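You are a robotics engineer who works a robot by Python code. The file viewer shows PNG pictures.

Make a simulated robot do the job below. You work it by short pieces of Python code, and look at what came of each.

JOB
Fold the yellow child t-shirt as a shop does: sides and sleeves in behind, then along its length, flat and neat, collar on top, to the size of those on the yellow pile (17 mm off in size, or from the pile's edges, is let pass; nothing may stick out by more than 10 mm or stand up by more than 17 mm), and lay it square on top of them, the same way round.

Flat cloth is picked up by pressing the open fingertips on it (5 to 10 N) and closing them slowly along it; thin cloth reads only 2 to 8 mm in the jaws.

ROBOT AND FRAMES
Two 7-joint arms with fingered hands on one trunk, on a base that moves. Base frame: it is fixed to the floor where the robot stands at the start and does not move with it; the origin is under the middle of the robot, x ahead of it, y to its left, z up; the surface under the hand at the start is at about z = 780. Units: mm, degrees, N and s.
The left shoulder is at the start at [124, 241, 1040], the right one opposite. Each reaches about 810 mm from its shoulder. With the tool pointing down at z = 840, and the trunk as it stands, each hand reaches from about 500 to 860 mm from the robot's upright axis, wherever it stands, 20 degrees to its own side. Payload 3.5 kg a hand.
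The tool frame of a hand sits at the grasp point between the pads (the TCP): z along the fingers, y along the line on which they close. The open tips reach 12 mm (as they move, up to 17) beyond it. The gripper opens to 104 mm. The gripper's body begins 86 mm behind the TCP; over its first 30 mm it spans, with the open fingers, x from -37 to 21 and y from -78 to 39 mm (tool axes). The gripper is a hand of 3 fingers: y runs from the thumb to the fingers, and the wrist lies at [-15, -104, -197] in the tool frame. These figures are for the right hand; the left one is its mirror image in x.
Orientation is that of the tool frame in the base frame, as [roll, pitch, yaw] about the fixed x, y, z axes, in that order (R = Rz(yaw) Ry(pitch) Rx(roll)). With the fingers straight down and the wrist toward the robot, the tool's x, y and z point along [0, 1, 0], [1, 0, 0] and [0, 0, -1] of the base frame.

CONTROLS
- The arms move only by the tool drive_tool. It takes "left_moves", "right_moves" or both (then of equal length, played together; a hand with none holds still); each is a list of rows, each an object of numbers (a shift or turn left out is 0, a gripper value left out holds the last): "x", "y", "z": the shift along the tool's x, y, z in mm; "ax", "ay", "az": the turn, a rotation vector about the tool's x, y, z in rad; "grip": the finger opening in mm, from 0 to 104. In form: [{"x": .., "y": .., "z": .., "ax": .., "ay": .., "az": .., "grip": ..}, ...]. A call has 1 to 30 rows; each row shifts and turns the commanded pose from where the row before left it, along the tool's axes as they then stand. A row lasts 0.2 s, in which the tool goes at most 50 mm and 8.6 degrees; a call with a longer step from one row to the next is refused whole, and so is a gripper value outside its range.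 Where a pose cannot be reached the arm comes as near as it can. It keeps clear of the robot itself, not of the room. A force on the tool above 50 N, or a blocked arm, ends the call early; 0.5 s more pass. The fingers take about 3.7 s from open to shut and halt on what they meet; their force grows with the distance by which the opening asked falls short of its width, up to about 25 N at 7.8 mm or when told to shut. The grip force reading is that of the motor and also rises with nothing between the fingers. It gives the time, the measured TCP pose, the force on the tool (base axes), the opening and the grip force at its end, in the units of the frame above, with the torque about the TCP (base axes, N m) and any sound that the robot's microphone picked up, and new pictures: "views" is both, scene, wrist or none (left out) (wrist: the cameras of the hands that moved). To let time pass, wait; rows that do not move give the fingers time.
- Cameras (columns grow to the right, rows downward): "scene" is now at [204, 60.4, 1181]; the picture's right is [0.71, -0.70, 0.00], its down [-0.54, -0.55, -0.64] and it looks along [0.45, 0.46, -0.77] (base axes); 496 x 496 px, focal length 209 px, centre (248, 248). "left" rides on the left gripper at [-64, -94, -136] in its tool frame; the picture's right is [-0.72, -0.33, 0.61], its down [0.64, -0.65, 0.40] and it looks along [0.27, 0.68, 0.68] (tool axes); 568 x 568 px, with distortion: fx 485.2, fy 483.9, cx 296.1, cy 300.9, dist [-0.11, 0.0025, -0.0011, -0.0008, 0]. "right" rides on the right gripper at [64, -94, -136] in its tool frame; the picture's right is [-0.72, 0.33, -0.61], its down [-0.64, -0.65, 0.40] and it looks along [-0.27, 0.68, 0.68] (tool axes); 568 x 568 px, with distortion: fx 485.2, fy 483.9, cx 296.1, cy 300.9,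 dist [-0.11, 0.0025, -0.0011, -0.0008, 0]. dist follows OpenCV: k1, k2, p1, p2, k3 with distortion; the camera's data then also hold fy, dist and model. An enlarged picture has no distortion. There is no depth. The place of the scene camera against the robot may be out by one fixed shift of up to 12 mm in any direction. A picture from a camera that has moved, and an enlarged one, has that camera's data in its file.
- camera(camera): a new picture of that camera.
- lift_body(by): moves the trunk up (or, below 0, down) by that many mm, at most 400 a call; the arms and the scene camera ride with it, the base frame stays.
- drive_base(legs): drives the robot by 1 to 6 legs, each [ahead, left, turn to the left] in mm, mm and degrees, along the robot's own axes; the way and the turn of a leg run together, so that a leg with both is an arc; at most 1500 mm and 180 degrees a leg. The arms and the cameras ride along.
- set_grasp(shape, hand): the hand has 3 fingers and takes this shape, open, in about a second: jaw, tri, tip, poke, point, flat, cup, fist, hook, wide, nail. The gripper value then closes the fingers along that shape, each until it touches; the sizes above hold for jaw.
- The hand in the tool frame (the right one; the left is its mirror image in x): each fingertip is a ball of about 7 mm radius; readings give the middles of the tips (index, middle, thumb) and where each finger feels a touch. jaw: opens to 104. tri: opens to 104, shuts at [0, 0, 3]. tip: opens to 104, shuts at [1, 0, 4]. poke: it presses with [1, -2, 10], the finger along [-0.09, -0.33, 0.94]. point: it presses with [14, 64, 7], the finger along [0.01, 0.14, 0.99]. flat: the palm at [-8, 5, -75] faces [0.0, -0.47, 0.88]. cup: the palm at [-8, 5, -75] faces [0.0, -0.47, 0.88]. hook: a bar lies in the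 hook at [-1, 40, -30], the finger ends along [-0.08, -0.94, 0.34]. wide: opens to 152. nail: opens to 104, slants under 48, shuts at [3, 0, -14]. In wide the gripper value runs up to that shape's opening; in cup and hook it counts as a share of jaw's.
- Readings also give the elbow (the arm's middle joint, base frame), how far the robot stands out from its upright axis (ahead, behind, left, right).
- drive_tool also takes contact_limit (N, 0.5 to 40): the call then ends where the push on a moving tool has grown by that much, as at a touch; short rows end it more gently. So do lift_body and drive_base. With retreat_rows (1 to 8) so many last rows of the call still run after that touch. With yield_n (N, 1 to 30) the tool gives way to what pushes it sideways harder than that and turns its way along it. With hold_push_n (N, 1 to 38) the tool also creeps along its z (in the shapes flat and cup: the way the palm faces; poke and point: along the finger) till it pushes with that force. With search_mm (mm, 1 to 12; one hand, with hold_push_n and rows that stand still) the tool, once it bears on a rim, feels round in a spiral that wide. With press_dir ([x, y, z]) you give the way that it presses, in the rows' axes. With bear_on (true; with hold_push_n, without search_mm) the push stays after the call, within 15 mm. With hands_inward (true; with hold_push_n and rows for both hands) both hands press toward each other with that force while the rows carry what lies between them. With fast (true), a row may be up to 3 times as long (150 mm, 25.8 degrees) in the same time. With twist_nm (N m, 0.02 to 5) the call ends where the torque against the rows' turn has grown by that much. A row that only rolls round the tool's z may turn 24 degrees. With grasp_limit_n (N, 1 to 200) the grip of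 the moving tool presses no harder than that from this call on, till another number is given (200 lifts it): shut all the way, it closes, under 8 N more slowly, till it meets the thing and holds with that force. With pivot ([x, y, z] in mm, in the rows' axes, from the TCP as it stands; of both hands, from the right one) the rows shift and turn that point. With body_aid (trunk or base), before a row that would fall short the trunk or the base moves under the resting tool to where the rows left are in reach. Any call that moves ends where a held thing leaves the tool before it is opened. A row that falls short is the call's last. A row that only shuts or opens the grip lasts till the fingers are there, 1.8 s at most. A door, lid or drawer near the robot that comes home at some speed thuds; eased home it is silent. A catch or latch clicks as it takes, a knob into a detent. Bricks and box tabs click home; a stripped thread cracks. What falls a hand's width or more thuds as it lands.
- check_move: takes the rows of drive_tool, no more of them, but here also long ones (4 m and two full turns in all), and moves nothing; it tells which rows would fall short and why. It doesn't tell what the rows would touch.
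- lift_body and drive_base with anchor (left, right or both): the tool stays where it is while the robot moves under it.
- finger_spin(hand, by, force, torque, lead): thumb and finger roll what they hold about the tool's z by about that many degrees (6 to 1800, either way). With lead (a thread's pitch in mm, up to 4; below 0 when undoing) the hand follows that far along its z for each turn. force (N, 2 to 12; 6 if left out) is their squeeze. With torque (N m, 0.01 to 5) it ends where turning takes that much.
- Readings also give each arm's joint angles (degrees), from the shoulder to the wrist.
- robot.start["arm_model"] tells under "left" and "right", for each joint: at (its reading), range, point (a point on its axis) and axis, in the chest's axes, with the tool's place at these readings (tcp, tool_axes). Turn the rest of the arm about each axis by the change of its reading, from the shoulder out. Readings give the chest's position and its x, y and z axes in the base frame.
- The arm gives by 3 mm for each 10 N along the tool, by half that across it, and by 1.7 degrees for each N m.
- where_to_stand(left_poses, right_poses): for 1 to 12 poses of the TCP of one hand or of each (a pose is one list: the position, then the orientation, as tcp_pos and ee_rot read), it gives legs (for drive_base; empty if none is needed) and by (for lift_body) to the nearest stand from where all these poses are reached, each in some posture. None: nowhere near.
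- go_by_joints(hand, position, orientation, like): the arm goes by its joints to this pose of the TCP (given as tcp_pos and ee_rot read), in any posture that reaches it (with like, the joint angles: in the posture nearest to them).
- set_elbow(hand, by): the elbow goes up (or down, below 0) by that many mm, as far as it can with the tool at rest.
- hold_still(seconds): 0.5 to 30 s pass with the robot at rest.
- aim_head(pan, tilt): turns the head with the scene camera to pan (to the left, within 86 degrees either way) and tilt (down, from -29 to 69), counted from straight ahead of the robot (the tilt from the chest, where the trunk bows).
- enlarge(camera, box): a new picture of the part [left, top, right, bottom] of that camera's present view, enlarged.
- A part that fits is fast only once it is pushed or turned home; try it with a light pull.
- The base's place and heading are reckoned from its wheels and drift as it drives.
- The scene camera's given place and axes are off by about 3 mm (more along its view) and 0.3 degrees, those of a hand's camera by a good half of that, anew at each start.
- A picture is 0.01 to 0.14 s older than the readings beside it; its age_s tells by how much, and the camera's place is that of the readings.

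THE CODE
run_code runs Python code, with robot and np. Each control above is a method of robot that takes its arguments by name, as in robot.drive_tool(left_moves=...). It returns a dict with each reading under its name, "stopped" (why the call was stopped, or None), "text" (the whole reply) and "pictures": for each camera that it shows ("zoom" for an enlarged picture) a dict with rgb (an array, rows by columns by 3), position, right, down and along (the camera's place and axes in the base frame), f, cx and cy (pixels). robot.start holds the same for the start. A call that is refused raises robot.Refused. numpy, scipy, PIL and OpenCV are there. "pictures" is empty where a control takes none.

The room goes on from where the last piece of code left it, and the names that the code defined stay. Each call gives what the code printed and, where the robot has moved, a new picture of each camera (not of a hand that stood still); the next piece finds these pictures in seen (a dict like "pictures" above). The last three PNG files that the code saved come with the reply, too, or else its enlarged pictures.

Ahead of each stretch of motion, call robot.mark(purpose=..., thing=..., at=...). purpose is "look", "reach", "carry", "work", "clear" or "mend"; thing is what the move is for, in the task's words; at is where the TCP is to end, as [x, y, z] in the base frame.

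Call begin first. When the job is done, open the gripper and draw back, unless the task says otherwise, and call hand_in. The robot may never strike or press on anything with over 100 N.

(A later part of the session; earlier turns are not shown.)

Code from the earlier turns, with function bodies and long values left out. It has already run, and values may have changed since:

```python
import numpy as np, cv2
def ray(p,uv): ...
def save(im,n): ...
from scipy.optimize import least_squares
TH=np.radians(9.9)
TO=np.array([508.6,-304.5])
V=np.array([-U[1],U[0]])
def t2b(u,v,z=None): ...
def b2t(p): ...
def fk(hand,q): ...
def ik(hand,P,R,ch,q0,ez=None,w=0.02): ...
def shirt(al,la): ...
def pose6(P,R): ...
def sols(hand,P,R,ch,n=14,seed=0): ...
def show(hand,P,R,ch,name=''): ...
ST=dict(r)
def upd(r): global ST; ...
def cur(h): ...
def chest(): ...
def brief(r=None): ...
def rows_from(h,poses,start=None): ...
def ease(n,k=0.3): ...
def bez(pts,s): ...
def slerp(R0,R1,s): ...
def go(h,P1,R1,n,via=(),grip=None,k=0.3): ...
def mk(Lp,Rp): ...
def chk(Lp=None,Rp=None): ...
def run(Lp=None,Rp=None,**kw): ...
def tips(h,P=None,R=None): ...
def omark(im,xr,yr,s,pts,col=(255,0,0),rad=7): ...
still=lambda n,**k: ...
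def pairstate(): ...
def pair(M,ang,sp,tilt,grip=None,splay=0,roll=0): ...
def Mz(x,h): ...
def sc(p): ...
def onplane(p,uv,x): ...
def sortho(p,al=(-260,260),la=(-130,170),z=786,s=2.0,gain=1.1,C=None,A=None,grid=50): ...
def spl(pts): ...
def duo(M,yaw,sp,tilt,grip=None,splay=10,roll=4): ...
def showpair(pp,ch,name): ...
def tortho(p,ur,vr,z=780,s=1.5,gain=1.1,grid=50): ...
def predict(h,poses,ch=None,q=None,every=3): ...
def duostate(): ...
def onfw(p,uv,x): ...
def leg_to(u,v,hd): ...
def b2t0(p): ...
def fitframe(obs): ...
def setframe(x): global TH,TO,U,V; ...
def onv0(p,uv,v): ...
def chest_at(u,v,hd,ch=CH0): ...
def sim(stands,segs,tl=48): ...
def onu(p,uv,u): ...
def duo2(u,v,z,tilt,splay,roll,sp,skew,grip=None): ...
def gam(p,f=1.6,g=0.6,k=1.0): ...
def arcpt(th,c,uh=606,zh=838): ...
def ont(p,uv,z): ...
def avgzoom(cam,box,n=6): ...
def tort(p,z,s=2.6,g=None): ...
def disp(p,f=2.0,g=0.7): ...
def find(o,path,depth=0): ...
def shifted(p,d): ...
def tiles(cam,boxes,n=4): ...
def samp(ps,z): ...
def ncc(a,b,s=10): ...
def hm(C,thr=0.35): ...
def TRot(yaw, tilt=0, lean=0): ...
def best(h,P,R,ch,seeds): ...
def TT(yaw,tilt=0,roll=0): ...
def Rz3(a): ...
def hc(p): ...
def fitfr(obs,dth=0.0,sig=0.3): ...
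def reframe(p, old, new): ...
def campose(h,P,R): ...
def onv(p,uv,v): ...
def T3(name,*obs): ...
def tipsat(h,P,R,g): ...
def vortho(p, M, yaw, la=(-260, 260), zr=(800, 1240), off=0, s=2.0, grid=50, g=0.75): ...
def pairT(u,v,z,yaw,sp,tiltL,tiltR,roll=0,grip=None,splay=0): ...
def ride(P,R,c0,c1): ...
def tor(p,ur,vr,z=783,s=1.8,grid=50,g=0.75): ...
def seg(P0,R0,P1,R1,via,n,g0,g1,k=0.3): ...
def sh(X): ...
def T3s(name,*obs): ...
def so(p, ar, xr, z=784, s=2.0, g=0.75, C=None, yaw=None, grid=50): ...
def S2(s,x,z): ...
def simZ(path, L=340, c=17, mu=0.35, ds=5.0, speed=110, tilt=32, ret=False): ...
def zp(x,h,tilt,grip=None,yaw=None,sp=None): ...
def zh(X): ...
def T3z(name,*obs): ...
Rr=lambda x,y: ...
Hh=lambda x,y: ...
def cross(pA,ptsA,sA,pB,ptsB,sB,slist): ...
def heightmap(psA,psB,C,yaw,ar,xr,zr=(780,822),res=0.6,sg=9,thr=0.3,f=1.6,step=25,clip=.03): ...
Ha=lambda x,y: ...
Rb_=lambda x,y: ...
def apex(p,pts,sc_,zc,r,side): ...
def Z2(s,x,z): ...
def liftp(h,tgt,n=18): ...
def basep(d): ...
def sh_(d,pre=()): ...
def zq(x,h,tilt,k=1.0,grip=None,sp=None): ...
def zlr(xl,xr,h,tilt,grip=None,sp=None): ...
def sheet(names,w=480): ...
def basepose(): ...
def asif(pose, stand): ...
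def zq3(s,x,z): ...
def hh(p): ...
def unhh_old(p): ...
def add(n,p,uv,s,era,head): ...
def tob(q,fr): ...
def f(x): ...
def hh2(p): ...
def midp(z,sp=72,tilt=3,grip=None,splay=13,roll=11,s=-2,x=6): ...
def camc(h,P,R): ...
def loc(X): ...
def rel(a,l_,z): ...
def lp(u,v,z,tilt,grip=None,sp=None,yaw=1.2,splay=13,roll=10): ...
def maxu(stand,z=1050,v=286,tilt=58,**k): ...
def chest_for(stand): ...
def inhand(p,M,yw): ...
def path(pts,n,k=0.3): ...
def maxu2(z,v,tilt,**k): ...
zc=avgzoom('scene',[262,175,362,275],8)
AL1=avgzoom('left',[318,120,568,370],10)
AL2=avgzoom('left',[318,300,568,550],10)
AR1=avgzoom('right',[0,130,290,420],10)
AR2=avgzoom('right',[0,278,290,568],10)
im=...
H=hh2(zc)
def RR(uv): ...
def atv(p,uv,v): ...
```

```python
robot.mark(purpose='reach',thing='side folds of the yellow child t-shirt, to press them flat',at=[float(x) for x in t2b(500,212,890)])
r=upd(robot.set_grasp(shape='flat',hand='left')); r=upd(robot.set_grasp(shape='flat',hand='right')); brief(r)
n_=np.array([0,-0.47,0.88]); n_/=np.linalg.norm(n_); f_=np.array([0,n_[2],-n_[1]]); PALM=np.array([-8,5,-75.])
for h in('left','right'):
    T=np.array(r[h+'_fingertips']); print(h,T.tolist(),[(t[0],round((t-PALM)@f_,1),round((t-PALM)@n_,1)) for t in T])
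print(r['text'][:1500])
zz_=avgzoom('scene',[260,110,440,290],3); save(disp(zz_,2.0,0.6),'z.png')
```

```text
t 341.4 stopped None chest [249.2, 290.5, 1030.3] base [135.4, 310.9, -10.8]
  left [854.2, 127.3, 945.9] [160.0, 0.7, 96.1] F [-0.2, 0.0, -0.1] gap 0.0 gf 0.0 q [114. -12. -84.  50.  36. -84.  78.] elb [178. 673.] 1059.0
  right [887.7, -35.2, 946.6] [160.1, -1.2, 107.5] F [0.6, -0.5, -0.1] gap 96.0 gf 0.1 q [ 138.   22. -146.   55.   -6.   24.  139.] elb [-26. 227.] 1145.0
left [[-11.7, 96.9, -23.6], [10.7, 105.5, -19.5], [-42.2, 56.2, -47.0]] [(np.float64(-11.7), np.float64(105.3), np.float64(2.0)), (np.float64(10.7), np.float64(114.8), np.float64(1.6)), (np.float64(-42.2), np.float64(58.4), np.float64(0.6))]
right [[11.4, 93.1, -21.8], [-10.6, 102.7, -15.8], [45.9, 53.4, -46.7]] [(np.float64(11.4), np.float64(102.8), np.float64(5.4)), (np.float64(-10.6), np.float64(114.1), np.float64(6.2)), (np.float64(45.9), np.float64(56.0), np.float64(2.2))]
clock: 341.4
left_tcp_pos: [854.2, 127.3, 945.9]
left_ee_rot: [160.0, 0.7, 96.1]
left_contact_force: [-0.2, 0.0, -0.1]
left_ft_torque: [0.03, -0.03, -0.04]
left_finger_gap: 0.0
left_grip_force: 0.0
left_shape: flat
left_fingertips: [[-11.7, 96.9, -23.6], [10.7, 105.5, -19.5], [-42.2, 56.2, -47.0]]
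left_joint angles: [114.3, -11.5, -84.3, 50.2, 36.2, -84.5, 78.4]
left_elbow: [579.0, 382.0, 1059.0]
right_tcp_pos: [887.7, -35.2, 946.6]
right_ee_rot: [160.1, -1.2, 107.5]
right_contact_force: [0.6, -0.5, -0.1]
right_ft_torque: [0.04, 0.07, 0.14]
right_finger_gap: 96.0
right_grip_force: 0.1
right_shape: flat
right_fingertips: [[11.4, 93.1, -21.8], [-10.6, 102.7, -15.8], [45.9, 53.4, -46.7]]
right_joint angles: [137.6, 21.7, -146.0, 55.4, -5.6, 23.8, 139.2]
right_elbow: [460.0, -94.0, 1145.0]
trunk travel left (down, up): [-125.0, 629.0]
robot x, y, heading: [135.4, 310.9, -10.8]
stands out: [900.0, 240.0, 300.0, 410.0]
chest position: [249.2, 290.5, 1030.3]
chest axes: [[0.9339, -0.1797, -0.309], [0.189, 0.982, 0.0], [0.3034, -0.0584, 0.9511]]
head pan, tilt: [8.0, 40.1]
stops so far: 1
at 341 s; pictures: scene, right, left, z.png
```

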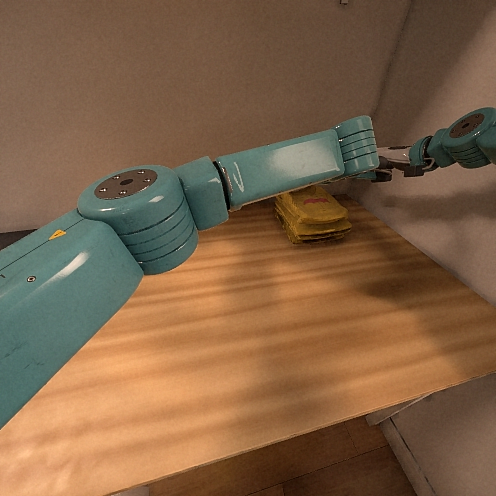

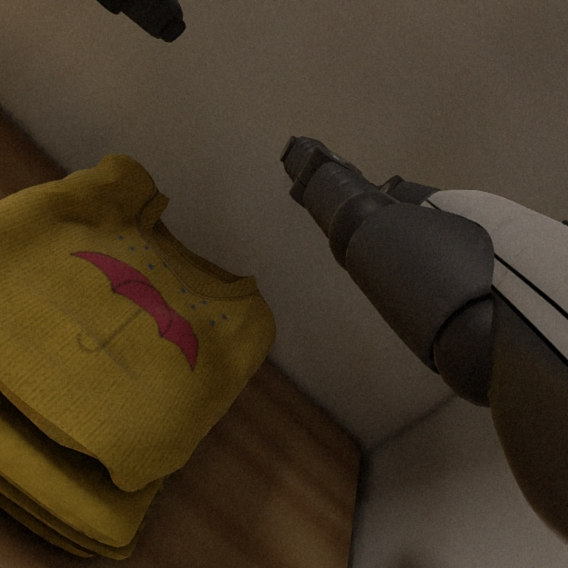

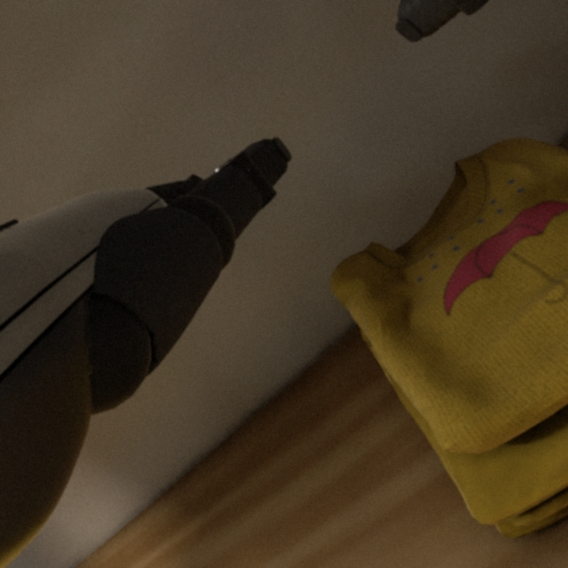

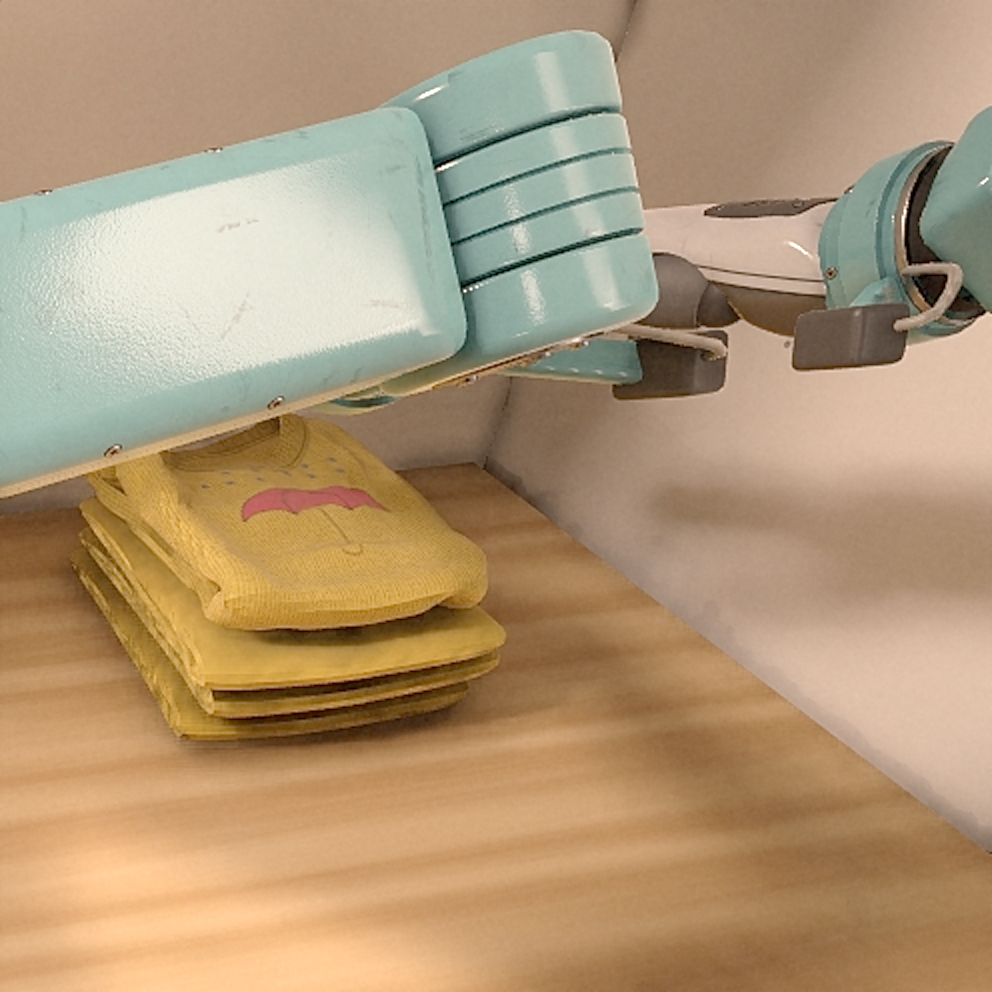

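```python
FT=np.array([0,71.4,-29.4])
def fp(h,u,v,z,yaw=1.0,tilt=24,roll=0):
    R=TT(yaw,tilt,roll); return (t2b(u,v,z)-R@FT,R,None)
def fstate(h): P,R=cur(h); X=P+R@FT; return np.r_[b2t(X),X[2]].round(1)
print(fstate('left'),fstate('right'))
c1=chest(); x,y,h=ST['robot x, y, heading']
for stand in[(-213,595,-19),(-222,600,-21),(-230,600,-23)]:
    print('==',stand)
    for hand,tg in(('left',[fp('left',567,347,920),fp('left',567,357,858)]),('right',[fp('right',560,213,920),fp('right',560,206,858)])):
        pp=[asif(t,stand) for t in tg]
        print(hand,robot.check_move(**(mk(pp,None) if hand=='left' else mk(None,pp)))['text'].split('\n')[0][:150])
        c=chest_for(stand); P0,R0=ride(*cur(hand),c1,c)
        predict(hand,[(P0,R0)]+seg(P0,R0,tg[0][0],tg[0][1],[],6,0,0)+[tg[1]],ch=c,every=4)
```

```text
[458.7 368.9 997.9] [461.9 212.6 998.5]
== (-213, 595, -19)
left every row is in reach
  left 3 [110.  -8. -88.  53.  32. -83.  83.] err 0 elb [248. 615.] 1035
  left 7 [100.  -5. -95.  54.  24. -77.  92.] err 0 elb [254. 632.] 980
right right hand would fall short: row 1, 2 (row 1: joint 3, 7 at its end (1 is at the shoulder); short by 35.0 mm and 3.0 degrees; another posture of the a
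  right 3 [ 135.   20. -145.   64.  -26.    9.  162.] err 0 elb [ 60. 156.] 1137
  right 7 [ 124.   15. -145.   65.    6.   -9.  131.] err 0 elb [ 90. 170.] 1081
== (-222, 600, -21)
left every row is in reach
  left 3 [110.  -7. -88.  53.  32. -83.  83.] err 0 elb [243. 610.] 1035
  left 7 [100.  -2. -94.  54.  24. -77.  92.] err 0 elb [253. 632.] 980
right right hand would fall short: row 1, 2 (row 1: joint 3, 7 at its end (1 is at the shoulder); short by 22.0 mm and 2.0 degrees; another posture of the a
  right 3 [ 134.   17. -145.   60.  -18.   10.  155.] err 0 elb [ 46. 161.] 1131
  right 7 [ 121.   10. -145.   56.    8.   -4.  130.] err 0 elb [ 82. 187.] 1067
== (-230, 600, -23)
left every row is in reach
  left 3 [110.  -5. -88.  55.  32. -83.  83.] err 0 elb [242. 603.] 1035
  left 7 [100.   1. -94.  56.  24. -77.  92.] err 0 elb [255. 632.] 981
right right hand would fall short: row 1, 2 (row 1: the arm would meet the other arm; short by 29.0 mm and 1.0 degrees; another posture of the arm reaches t
  right 3 [ 133.   15. -145.   57.  -14.   12.  151.] err 0 elb [ 33. 163.] 1126
  right 7 [ 117.    5. -145.   46.  -31.    1.  170.] err 0 elb [ 75. 202.] 1050
at 341 s; pictures: scene
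```

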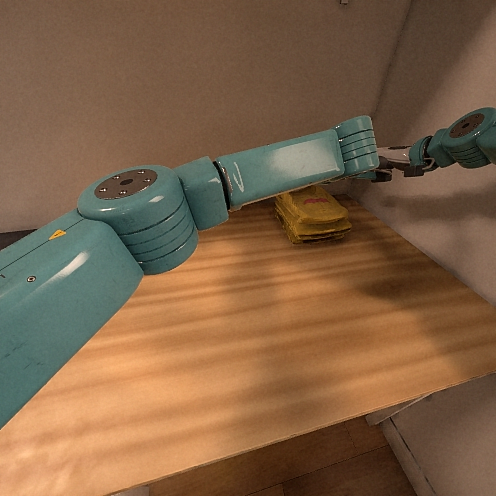

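```python
robot.mark(purpose='reach',thing='left shoulder roll of the yellow child t-shirt',at=[float(x) for x in fp('left',567,347,915)[0]])
leg=leg_to(-220,596,-20); print(leg)
r=upd(robot.drive_base(legs=[leg])); brief(r); print(basepose(),fstate('left'),fstate('right'))
print(r['left_fingertips'],r['right_fingertips'])
zc=avgzoom('scene',[262,185,372,295],6); save(disp(zc,2.4,0.6),'z.png')
pl=avgzoom('left',[0,0,568,568],4); pr=avgzoom('right',[0,0,568,568],4)
save(np.hstack([disp(pl,1.4,0.6),disp(pr,1.4,0.6)]),'lr.png')
```

```text
[79.25002144292107, -64.89144083017415, 1.3442869786419287]
t 343.0 stopped None chest [315.9, 215.9, 1030.4] base [208.9, 233.0, -9.7]
  left [924.9, 66.9, 945.8] [159.9, 0.7, 97.4] F [-0.2, 0.2, 0.3] gap 0.0 gf 0.1 q [114. -11. -84.  50.  36. -84.  78.] elb [230. 596.] 1059.0
  right [962.1, -94.9, 947.1] [160.1, -1.2, 108.9] F [0.6, -0.8, 0.1] gap 0.0 gf 0.1 q [ 138.   22. -146.   55.   -6.   24.  139.] elb [ 36. 145.] 1144.0
[-213.2  594.7  -20.2] [517.2 297.8 997.9] [523.9 141.7 999. ]
[[-11.7, 96.9, -23.6], [10.7, 105.5, -19.5], [-39.4, 57.0, -46.7]] [[12.4, 96.0, -23.7], [-12.5, 105.7, -20.0], [40.7, 57.3, -47.0]]
at 343 s; pictures: scene, right, left, z.png, lr.png
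```

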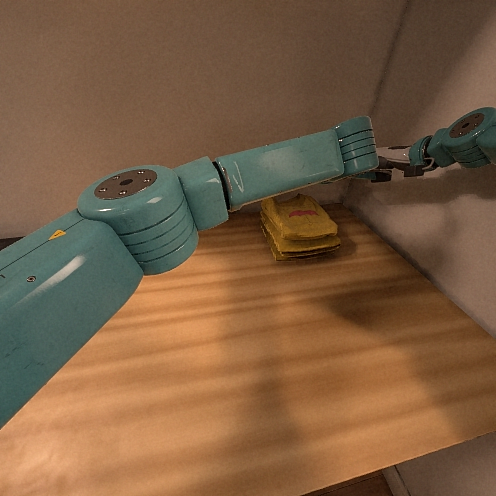

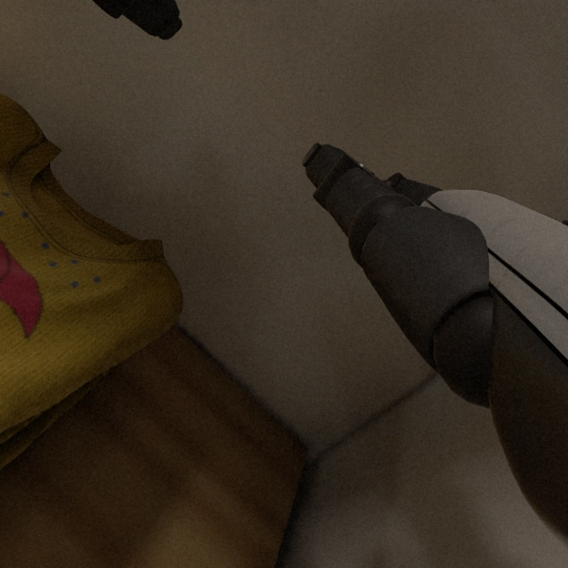

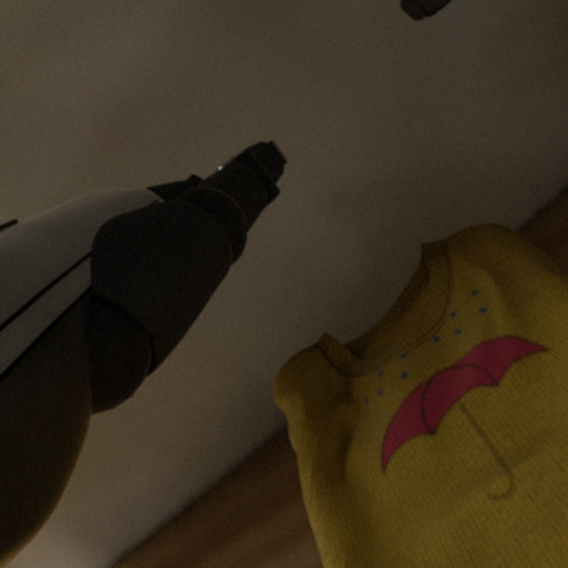

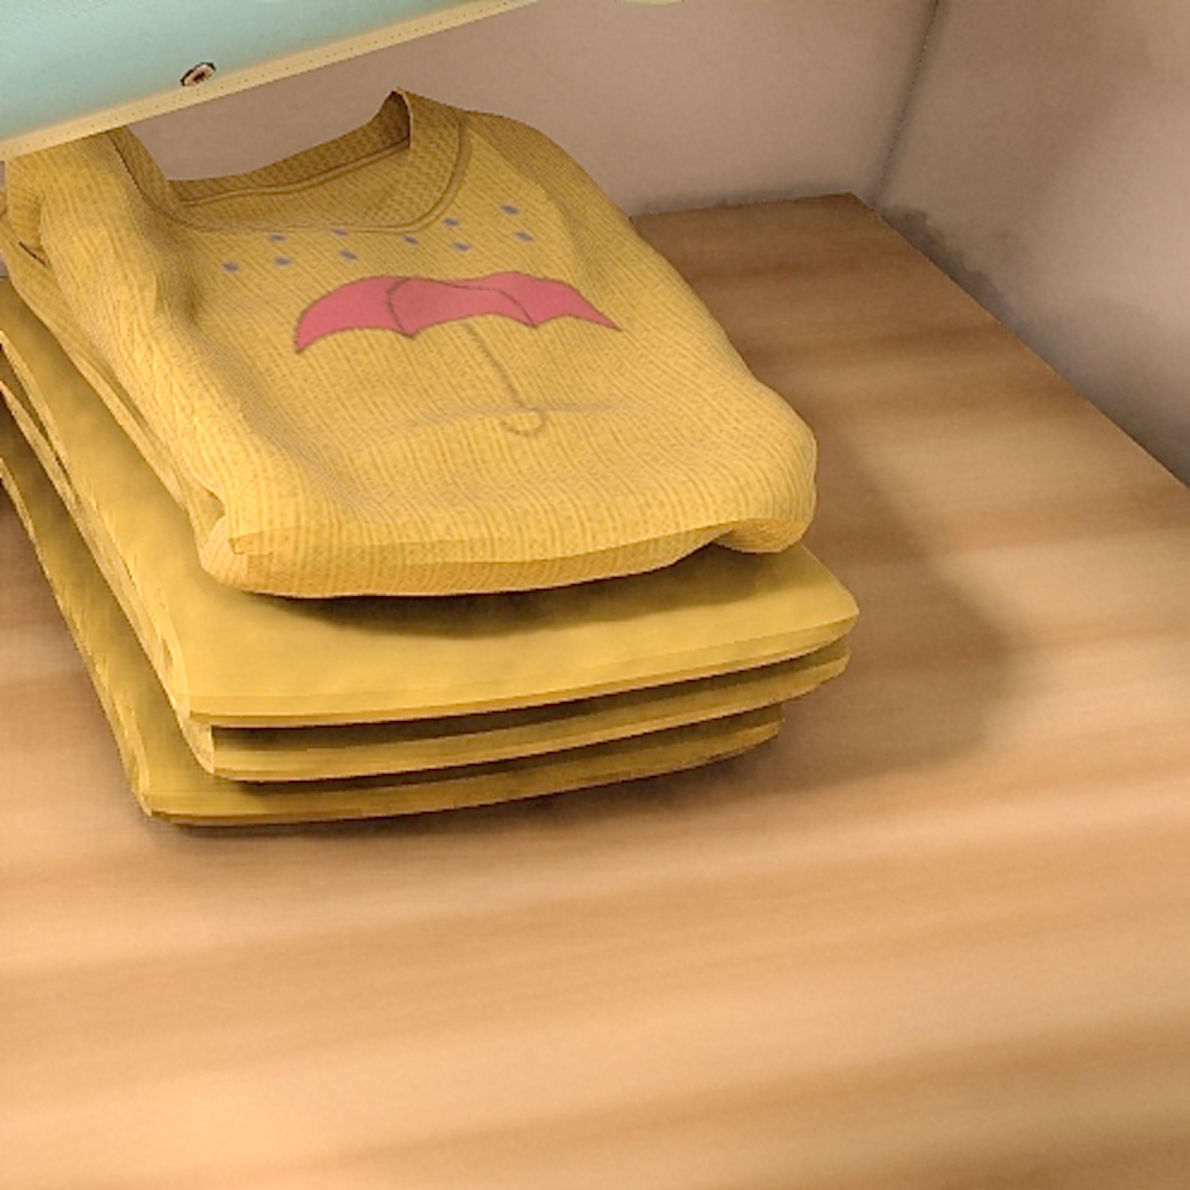

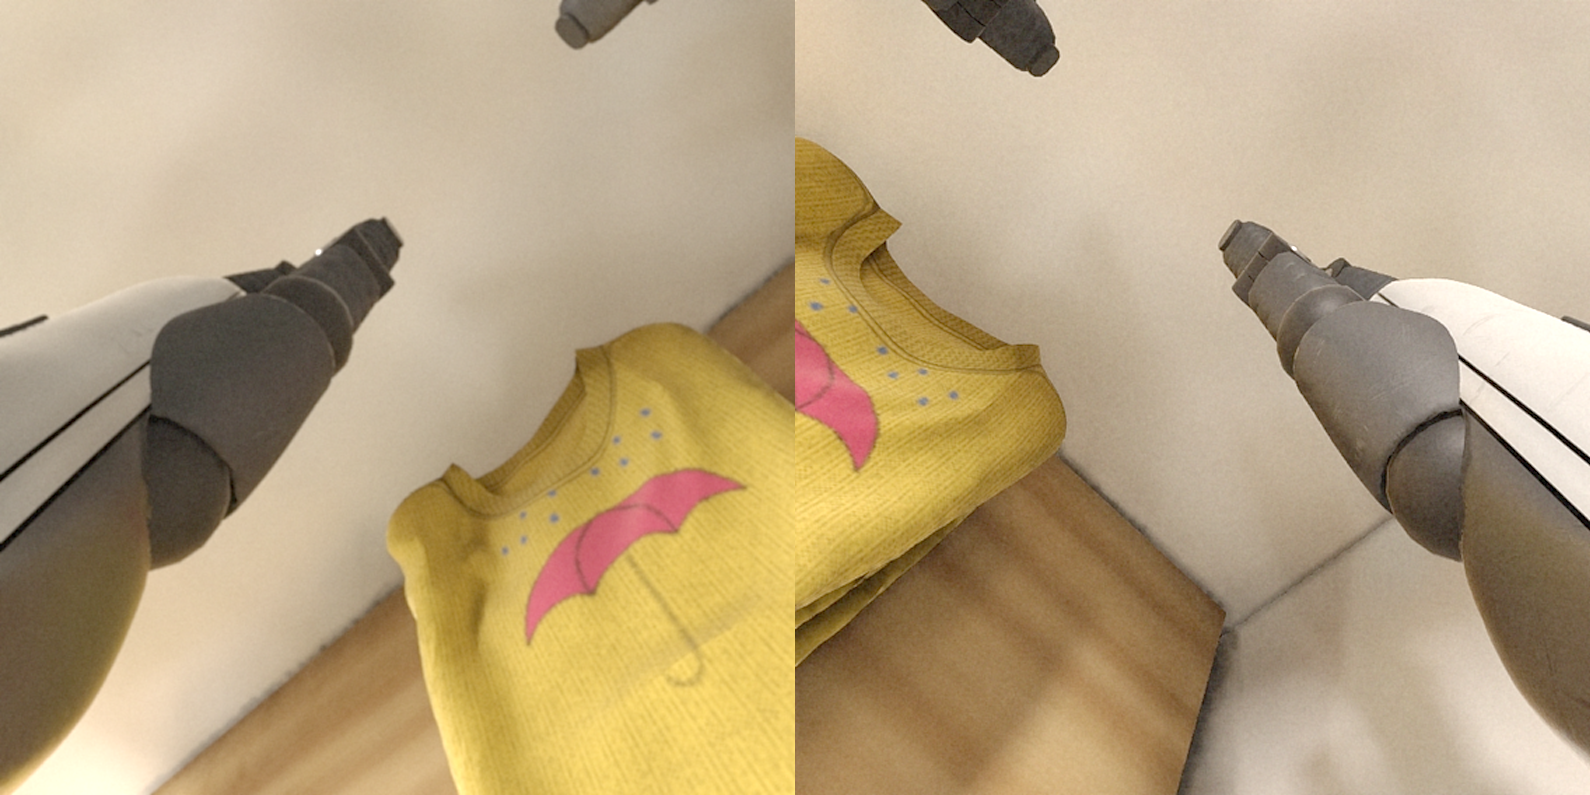

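```python
Hn=hh2(zc); FRo=np.r_[TO,TH]
BL=avgzoom('left',[260,200,568,568],8); BR=avgzoom('right',[0,80,260,480],8)
def bundle(O,frames,free,verbose=True,prior=None,camsig=(1.5,0.17)):
    # O: name -> [(pic,uv,era,cam)], frames: era -> start frame, free: eras to solve
    names=list(O); cams=['left','right','head']; nf=len(free)
    def axes(p): return np.array([p['right'],p['down'],p['along']],float).T
    rays={n:[(*ray(p,uv),era,cams.index(c),p.get('ax0',axes(p))) for p,uv,era,c in O[n]] for n in names}
    k0=3*nf+18
    def f(x):
        frs=dict(frames); frs.update({e:x[3*i:3*i+3] for i,e in enumerate(free)}); C=x[3*nf:k0].reshape(3,6); o=[]
        for i,n in enumerate(names):
            q=x[k0+3*i:k0+3*i+3]
            for oo,d,era,c,A in rays[n]:
                oo=oo+A@C[c,:3]; d=d+np.cross(A@np.radians(C[c,3:]),d); e=tob(q,frs[era])-oo; o+=list((e-(e@d)*d/(d@d))/(0.5 if n[0] in'urdh' else 1.2))
            if prior and n in prior: o+=list((q-prior[n])/4)
        return np.r_[o,(C[:2,:3]/camsig[0]).ravel(),(C[:2,3:]/camsig[1]).ravel(),C[2,:3]/3,C[2,3:]/0.25]
    x0=np.r_[np.concatenate([frames[e] for e in free]) if nf else [],np.zeros(18),np.concatenate([(prior or {}).get(n,(500,280,870)) for n in names])]
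    s=least_squares(f,x0); x=s.x; Pq={n:x[k0+3*i:k0+3*i+3] for i,n in enumerate(names)}
    if verbose:
        print('frames',[(x[3*i:3*i+2].round(1).tolist(),round(np.degrees(x[3*i+2]),2)) for i in range(nf)],'rms',np.sqrt((s.fun**2).mean()).round(2)); print('cams',x[3*nf:k0].reshape(3,6).round(2).tolist())
        for n in names: print(' ',n,Pq[n].round(1),len(O[n]))
    return x[:3*nf].reshape(-1,3),x[3*nf:k0].reshape(3,6),Pq
def fullax(p,h):
    c=campose(h,*cur(h)); return p|{'ax0':np.array([c['right'],c['down'],c['along']]).T}
O={}
def ad(n,p,uv,s,era,c): O.setdefault(n,[]).append((p,np.array(uv,float)/s,era,c))
for n,a,b in[('cL',(159,397),(1277,200)),('cR',(418,146),(1500,402)),('dL1',(305,509),(1147,300)),('dL2',(349,471),(1179,331)),('dL3',(415,414),(1228,378)),('dC',(493,330),(1314,440)),('dR1',(594,205),(1421,509)),('dR2',(623,232),(1390,525)),('uL',(390,618),(1013,343)),('rL',(526,499),(1130,443)),('rR',(692,367),(1256,558))]:
    ad(n,AL1,a,1.4,0,'left'); ad(n,AR1,(b[0]-795,b[1]),1.4,0,'right')
ad('uR',AR1,(1338-795,650),1.4,0,'right'); ad('uR',H,(819,330),2.4,0,'head')
for n,uv in(('dL1',(419,277)),('dL2',(472,269)),('dR1',(693,219)),('dR2',(710,243)),('topNL',(419,703)),('topNR',(1071,600)),('kL',(463,530))): ad(n,H,uv,2.4,0,'head')
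ad('topNL',AL2,(497,686),1.4,0,'left'); ad('kL',AL2,(380,450),1.4,0,'left')
for n,uv in(('cL',(454,464)),('cR',(576,350)),('dL1',(505,551)),('dL2',(524,540)),('dL3',(554,518)),('dC',(595,471)),('dR1',(645,412)),('dR2',(657,435)),('uL',(528,645)),('rL',(592,595)),('rR',(677,532)),('uR',(746,488))): ad(n,pl,uv,1.4,1,'left')
for n,uv in(('cL',(901,223)),('cR',(1040,346)),('dL3',(816,306)),('dC',(882,351)),('dR1',(954,395)),('dR2',(922,401)),('uR',(857,471))): ad(n,pr,(uv[0]-795,uv[1]),1.4,1,'right')
for n,uv in(('cR',(398,90)),('dL1',(231,267)),('dL2',(282,261)),('dL3',(349,255)),('dC',(411,240)),('dR1',(510,210)),('dR2',(524,237)),('uL',(296,351)),('rL',(411,336)),('rR',(535,325)),('uR',(621,330)),('topNL',(190,712)),('topNR',(859,612)),('kL',(232,541))): ad(n,Hn,uv,2.4,1,'head')
frs,CE,Pq=bundle(O,{0:FRo,1:FRo},[1])
```

```text
frames [([525.5, -312.5], np.float64(10.34))] rms 0.31
cams [[0.73, -0.36, 1.89, -0.16, 0.02, 0.02], [0.29, -0.54, -2.01, -0.05, 0.05, 0.09], [0.4, 1.39, 0.35, 0.05, -0.07, 0.03]]
  cL [617.1 320.9 871.6] 4
  cR [626.5 229.6 869.5] 5
  dL1 [536.3 314.5 866.9] 5
  dL2 [529.3 302.8 871.2] 5
  dL3 [524.6 285.9 873.8] 5
  dC [537.9 261.5 868.4] 5
  dR1 [544.3 229.5 870.9] 6
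  dR2 [527.  233.4 872.1] 6
  uL [479.8 317.4 874.2] 4
  rL [478.6 287.  875.8] 4
  rR [480.4 251.8 873.4] 4
  uR [483.5 224.8 867.3] 5
  topNL [396.4 369.4 833. ] 3
  topNR [397.2 196.2 834.7] 2
  kL [411.8 357.8 869.8] 3
at 343 s; pictures: 1414_zoom.png, 1415_zoom.png, 1416_zoom.png
```

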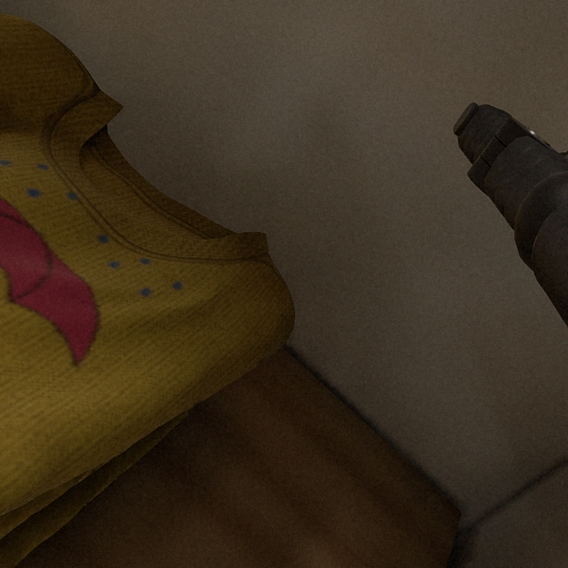

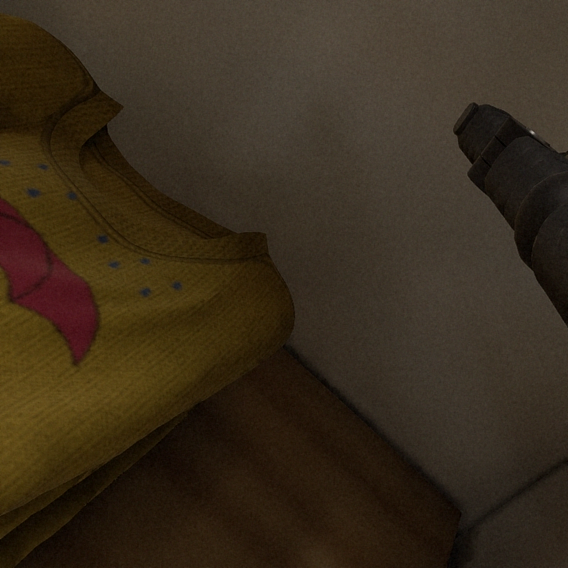

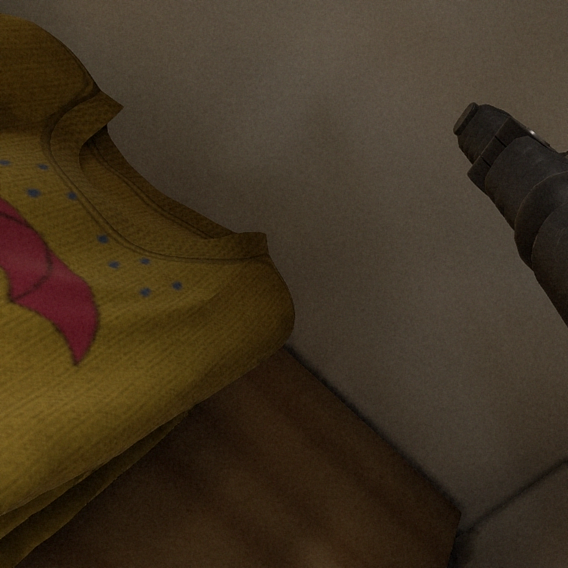

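```python
setframe(frs[0]); print(fstate('left'))
T=fp('left',563,345,910)
Lp=go('left',T[0],T[1],9,via=[cur('left')[0]+(T[0]-cur('left')[0])*[0.8,0.8,0.3]])
Lp+=[fp('left',563,v,z) for v,z in((346,903),(348,895),(350,887),(352,879),(354,872),(355,868))]
chk(Lp,None); predict('left',Lp,every=5)
robot.mark(purpose='work',thing='press the left side of the yellow child t-shirt flat',at=[float(x) for x in fp('left',563,355,860)[0]])
r=run(Lp,None); print(fstate('left'))
zc=avgzoom('scene',[245,175,355,285],4); save(disp(zc,2.2,0.6),'z.png')
pr=avgzoom('right',[0,0,400,400],4); save(disp(pr,1.6,0.6),'r.png')
```

```text
[517.9 299.2 997.9]
left_moves max step 16.7 mm 0.8 deg
every row is in reach
left fingertips at the last pose, as now bent (base frame): [[1043.0, 131.0, 873.0], [1049.0, 155.0, 873.0], [1004.0, 94.0, 878.0]]
  left 4 [110.  -6. -88.  53.  32. -82.  83.] err 0 elb [246. 618.] 1034
  left 9 [104.  -5. -92.  53.  27. -79.  88.] err 0 elb [249. 623.] 1004
  left 14 [101.  -4. -94.  55.  25. -78.  91.] err 0 elb [251. 631.] 986
t 346.4 stopped None chest [316.1, 215.5, 1030.8] base [209.2, 232.7, -9.7]
  left [964.3, 126.9, 812.0] [156.0, 0.1, 101.1] F [-0.9, 0.2, 0.7] gap 0.0 gf 0.1 q [100.  -4. -93.  55.  24. -77.  91.] elb [252. 631.] 984.0
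  right [962.5, -95.3, 946.9] [160.1, -1.2, 108.9] F [0.2, -0.3, -0.4] gap 0.0 gf 0.0 q [ 137.   22. -146.   55.   -6.   24.  139.] elb [ 37. 145.] 1145.0
[563.8 354.2 867.9]
at 349 s; pictures: scene, left, z.png, r.png
```

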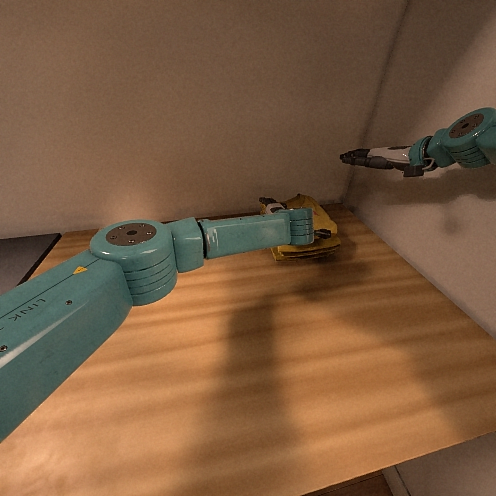

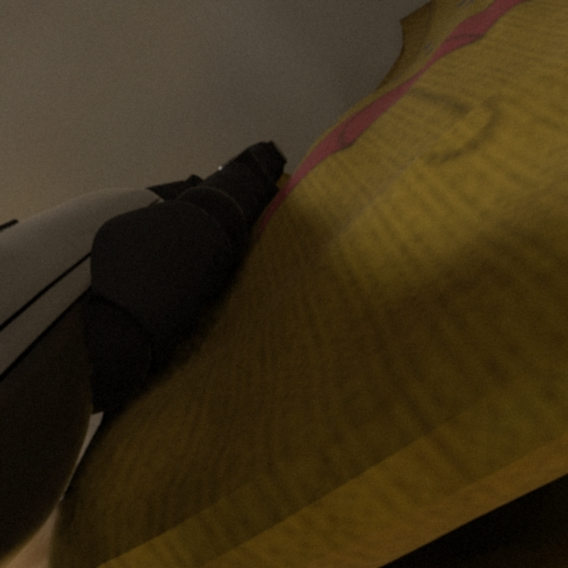

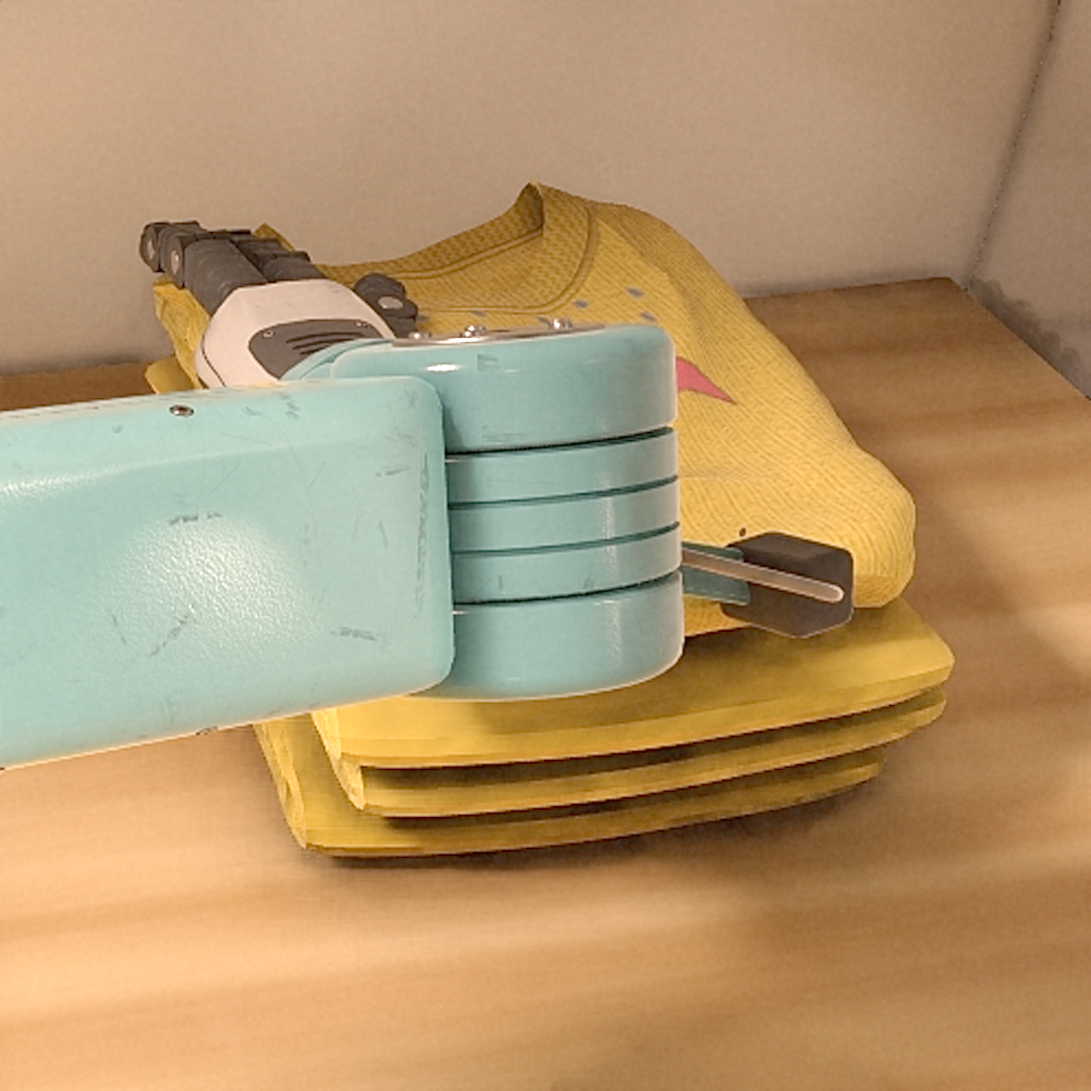

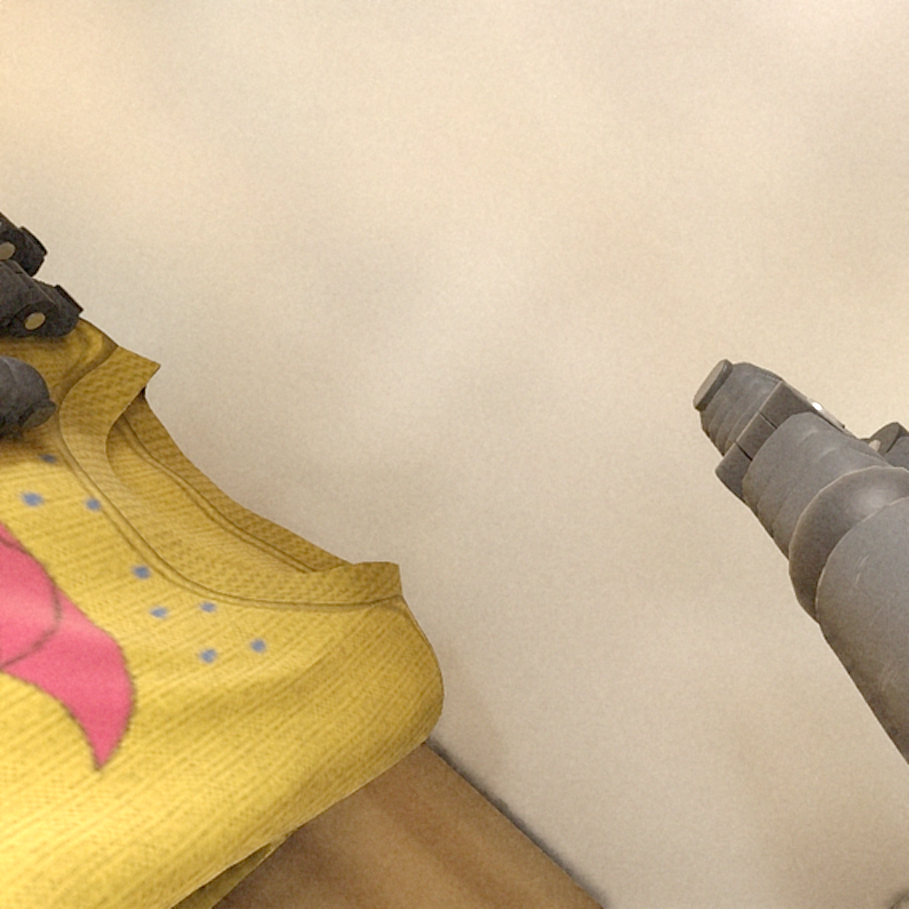

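```python
r=upd(robot.drive_tool(left_moves=still(6),hold_push_n=8)); brief(r); print(fstate('left'),r.get('left_touch'),r['left_fingertips'],r['left_ft_torque'],r.get('left_mean force'))
zc=avgzoom('scene',[245,175,355,285],4); save(disp(zc,2.2,0.6),'z.png')
pr=avgzoom('right',[0,100,300,400],4); save(disp(pr,1.6,0.6),'r.png')
```

```text
t 353.1 stopped None chest [315.9, 215.6, 1030.9] base [209.2, 232.7, -9.7]
  left [963.3, 126.3, 797.2] [155.9, 0.3, 101.1] F [-0.3, 0.2, 3.5] gap 96.0 gf 0.1 q [ 99.  -4. -94.  54.  22. -76.  92.] elb [250. 630.] 976.0
  right [962.4, -95.2, 946.9] [160.1, -1.2, 108.9] F [0.4, -0.5, 0.0] gap 0.0 gf 0.1 q [ 137.   22. -146.   55.   -6.   24.  139.] elb [ 37. 145.] 1145.0
[562.6 354.  853.2] None [[-12.0, 96.0, -25.0], [10.7, 105.5, -19.5], [-40.9, 56.5, -46.8]] [-0.05, -0.05, -0.08] [-0.35, 0.19, 1.83]
at 354 s; pictures: scene, left, z.png, r.png
```

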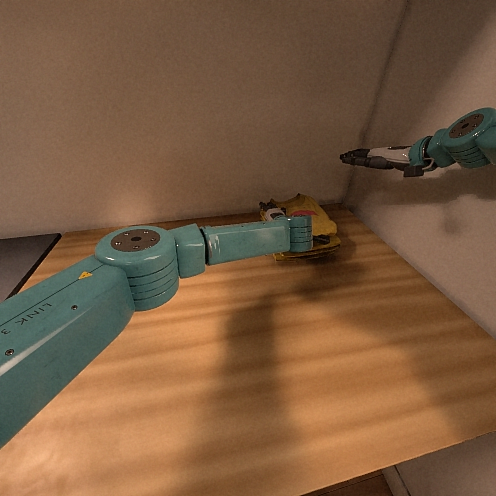

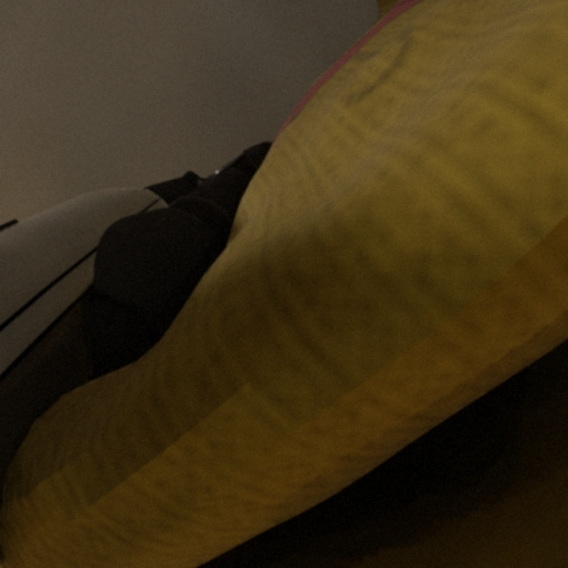

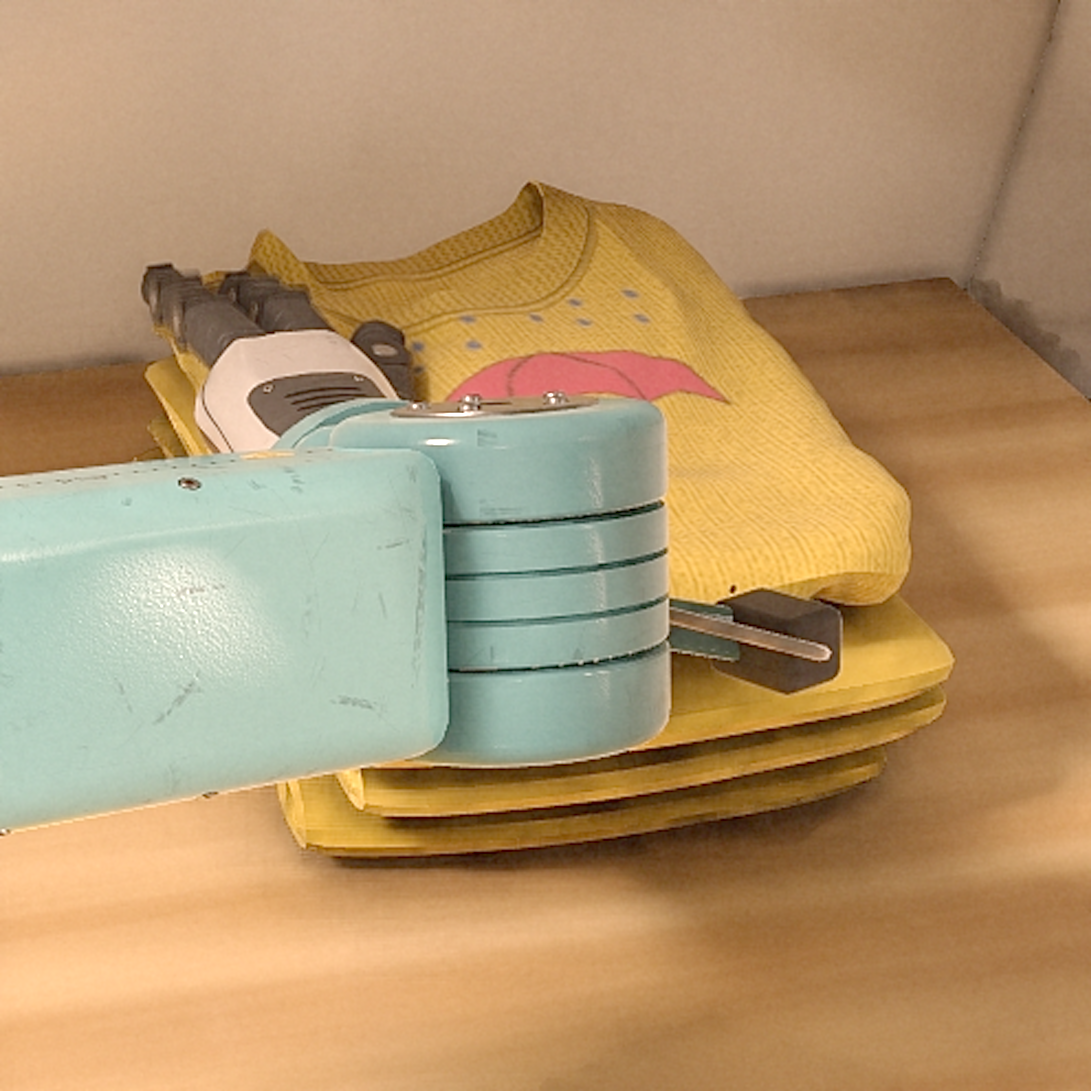

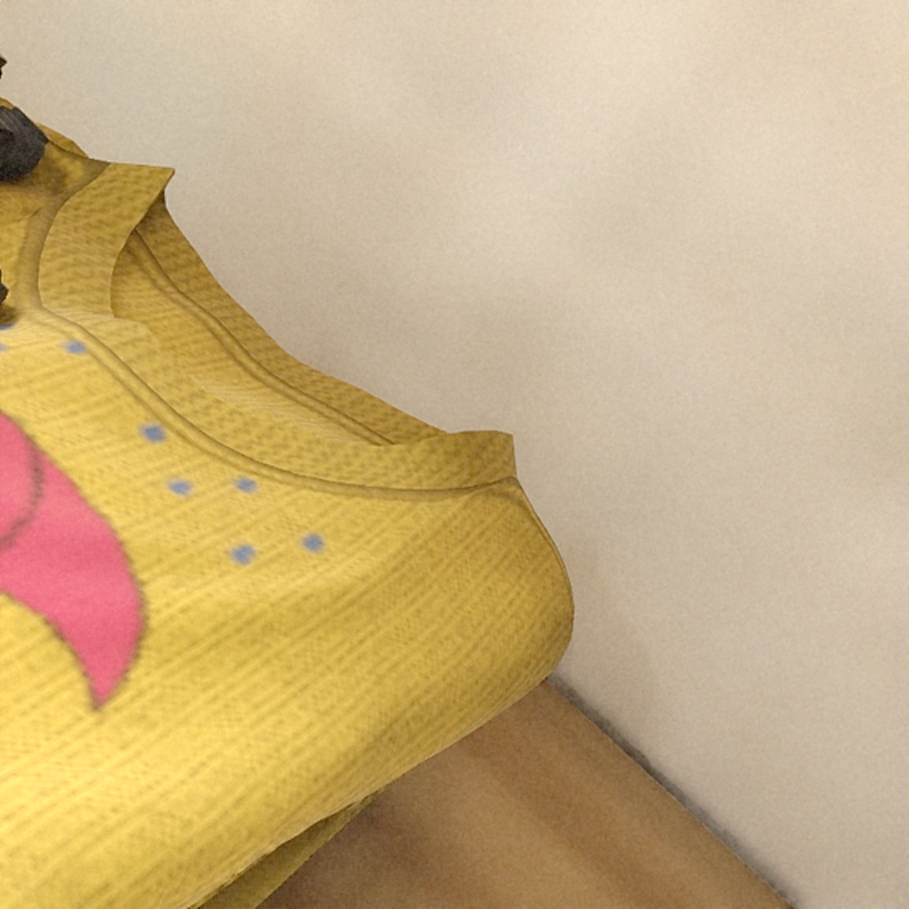

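```python
r=upd(robot.drive_tool(left_moves=still(4),hold_push_n=8)); print(fstate('left'),r['left_contact_force'],r['left_fingertips'])
f0=fstate('left')
Q=path([(f0[0],f0[1],f0[2],24),(f0[0],f0[1],885,24),(548,356,925,22),(515,358,965,19)],10,0.35)
Lp=[fp('left',*q[:3],tilt=q[3]) for q in Q]
chk(Lp,None)
r=run(Lp,None)
zc=avgzoom('scene',[245,175,355,285],6); save(disp(zc,2.2,0.6),'z.png')
pl=avgzoom('left',[0,0,568,568],4); pr=avgzoom('right',[0,0,568,568],4)
save(np.hstack([disp(pl,1.4,0.6),disp(pr,1.4,0.6)]),'lr.png')
```

```text
[562.4 354.2 851.4] [-0.2, 1.0, 6.2] [[-12.0, 96.0, -25.0], [11.0, 107.5, -19.9], [-40.5, 57.6, -46.4]]
left_moves max step 18.8 mm 1.0 deg
every row is in reach
left fingertips at the last pose, as now bent (base frame): [[995.0, 125.0, 965.0], [1001.0, 149.0, 964.0], [958.0, 88.0, 974.0]]
t 357.8 stopped None chest [316.0, 215.6, 1031.1] base [209.2, 232.7, -9.7]
  left [911.2, 120.6, 911.7] [161.2, -0.7, 101.4] F [-0.3, 0.2, -0.2] gap 0.0 gf 0.0 q [110.  -1. -84.  68.  33. -94.  84.] elb [260. 643.] 1036.0
  right [962.5, -95.2, 946.9] [160.1, -1.2, 108.9] F [0.4, -0.6, 0.1] gap 0.0 gf 0.0 q [ 137.   22. -146.   55.   -6.   24.  139.] elb [ 37. 145.] 1145.0
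at 358 s; pictures: scene, left, z.png, lr.png
```

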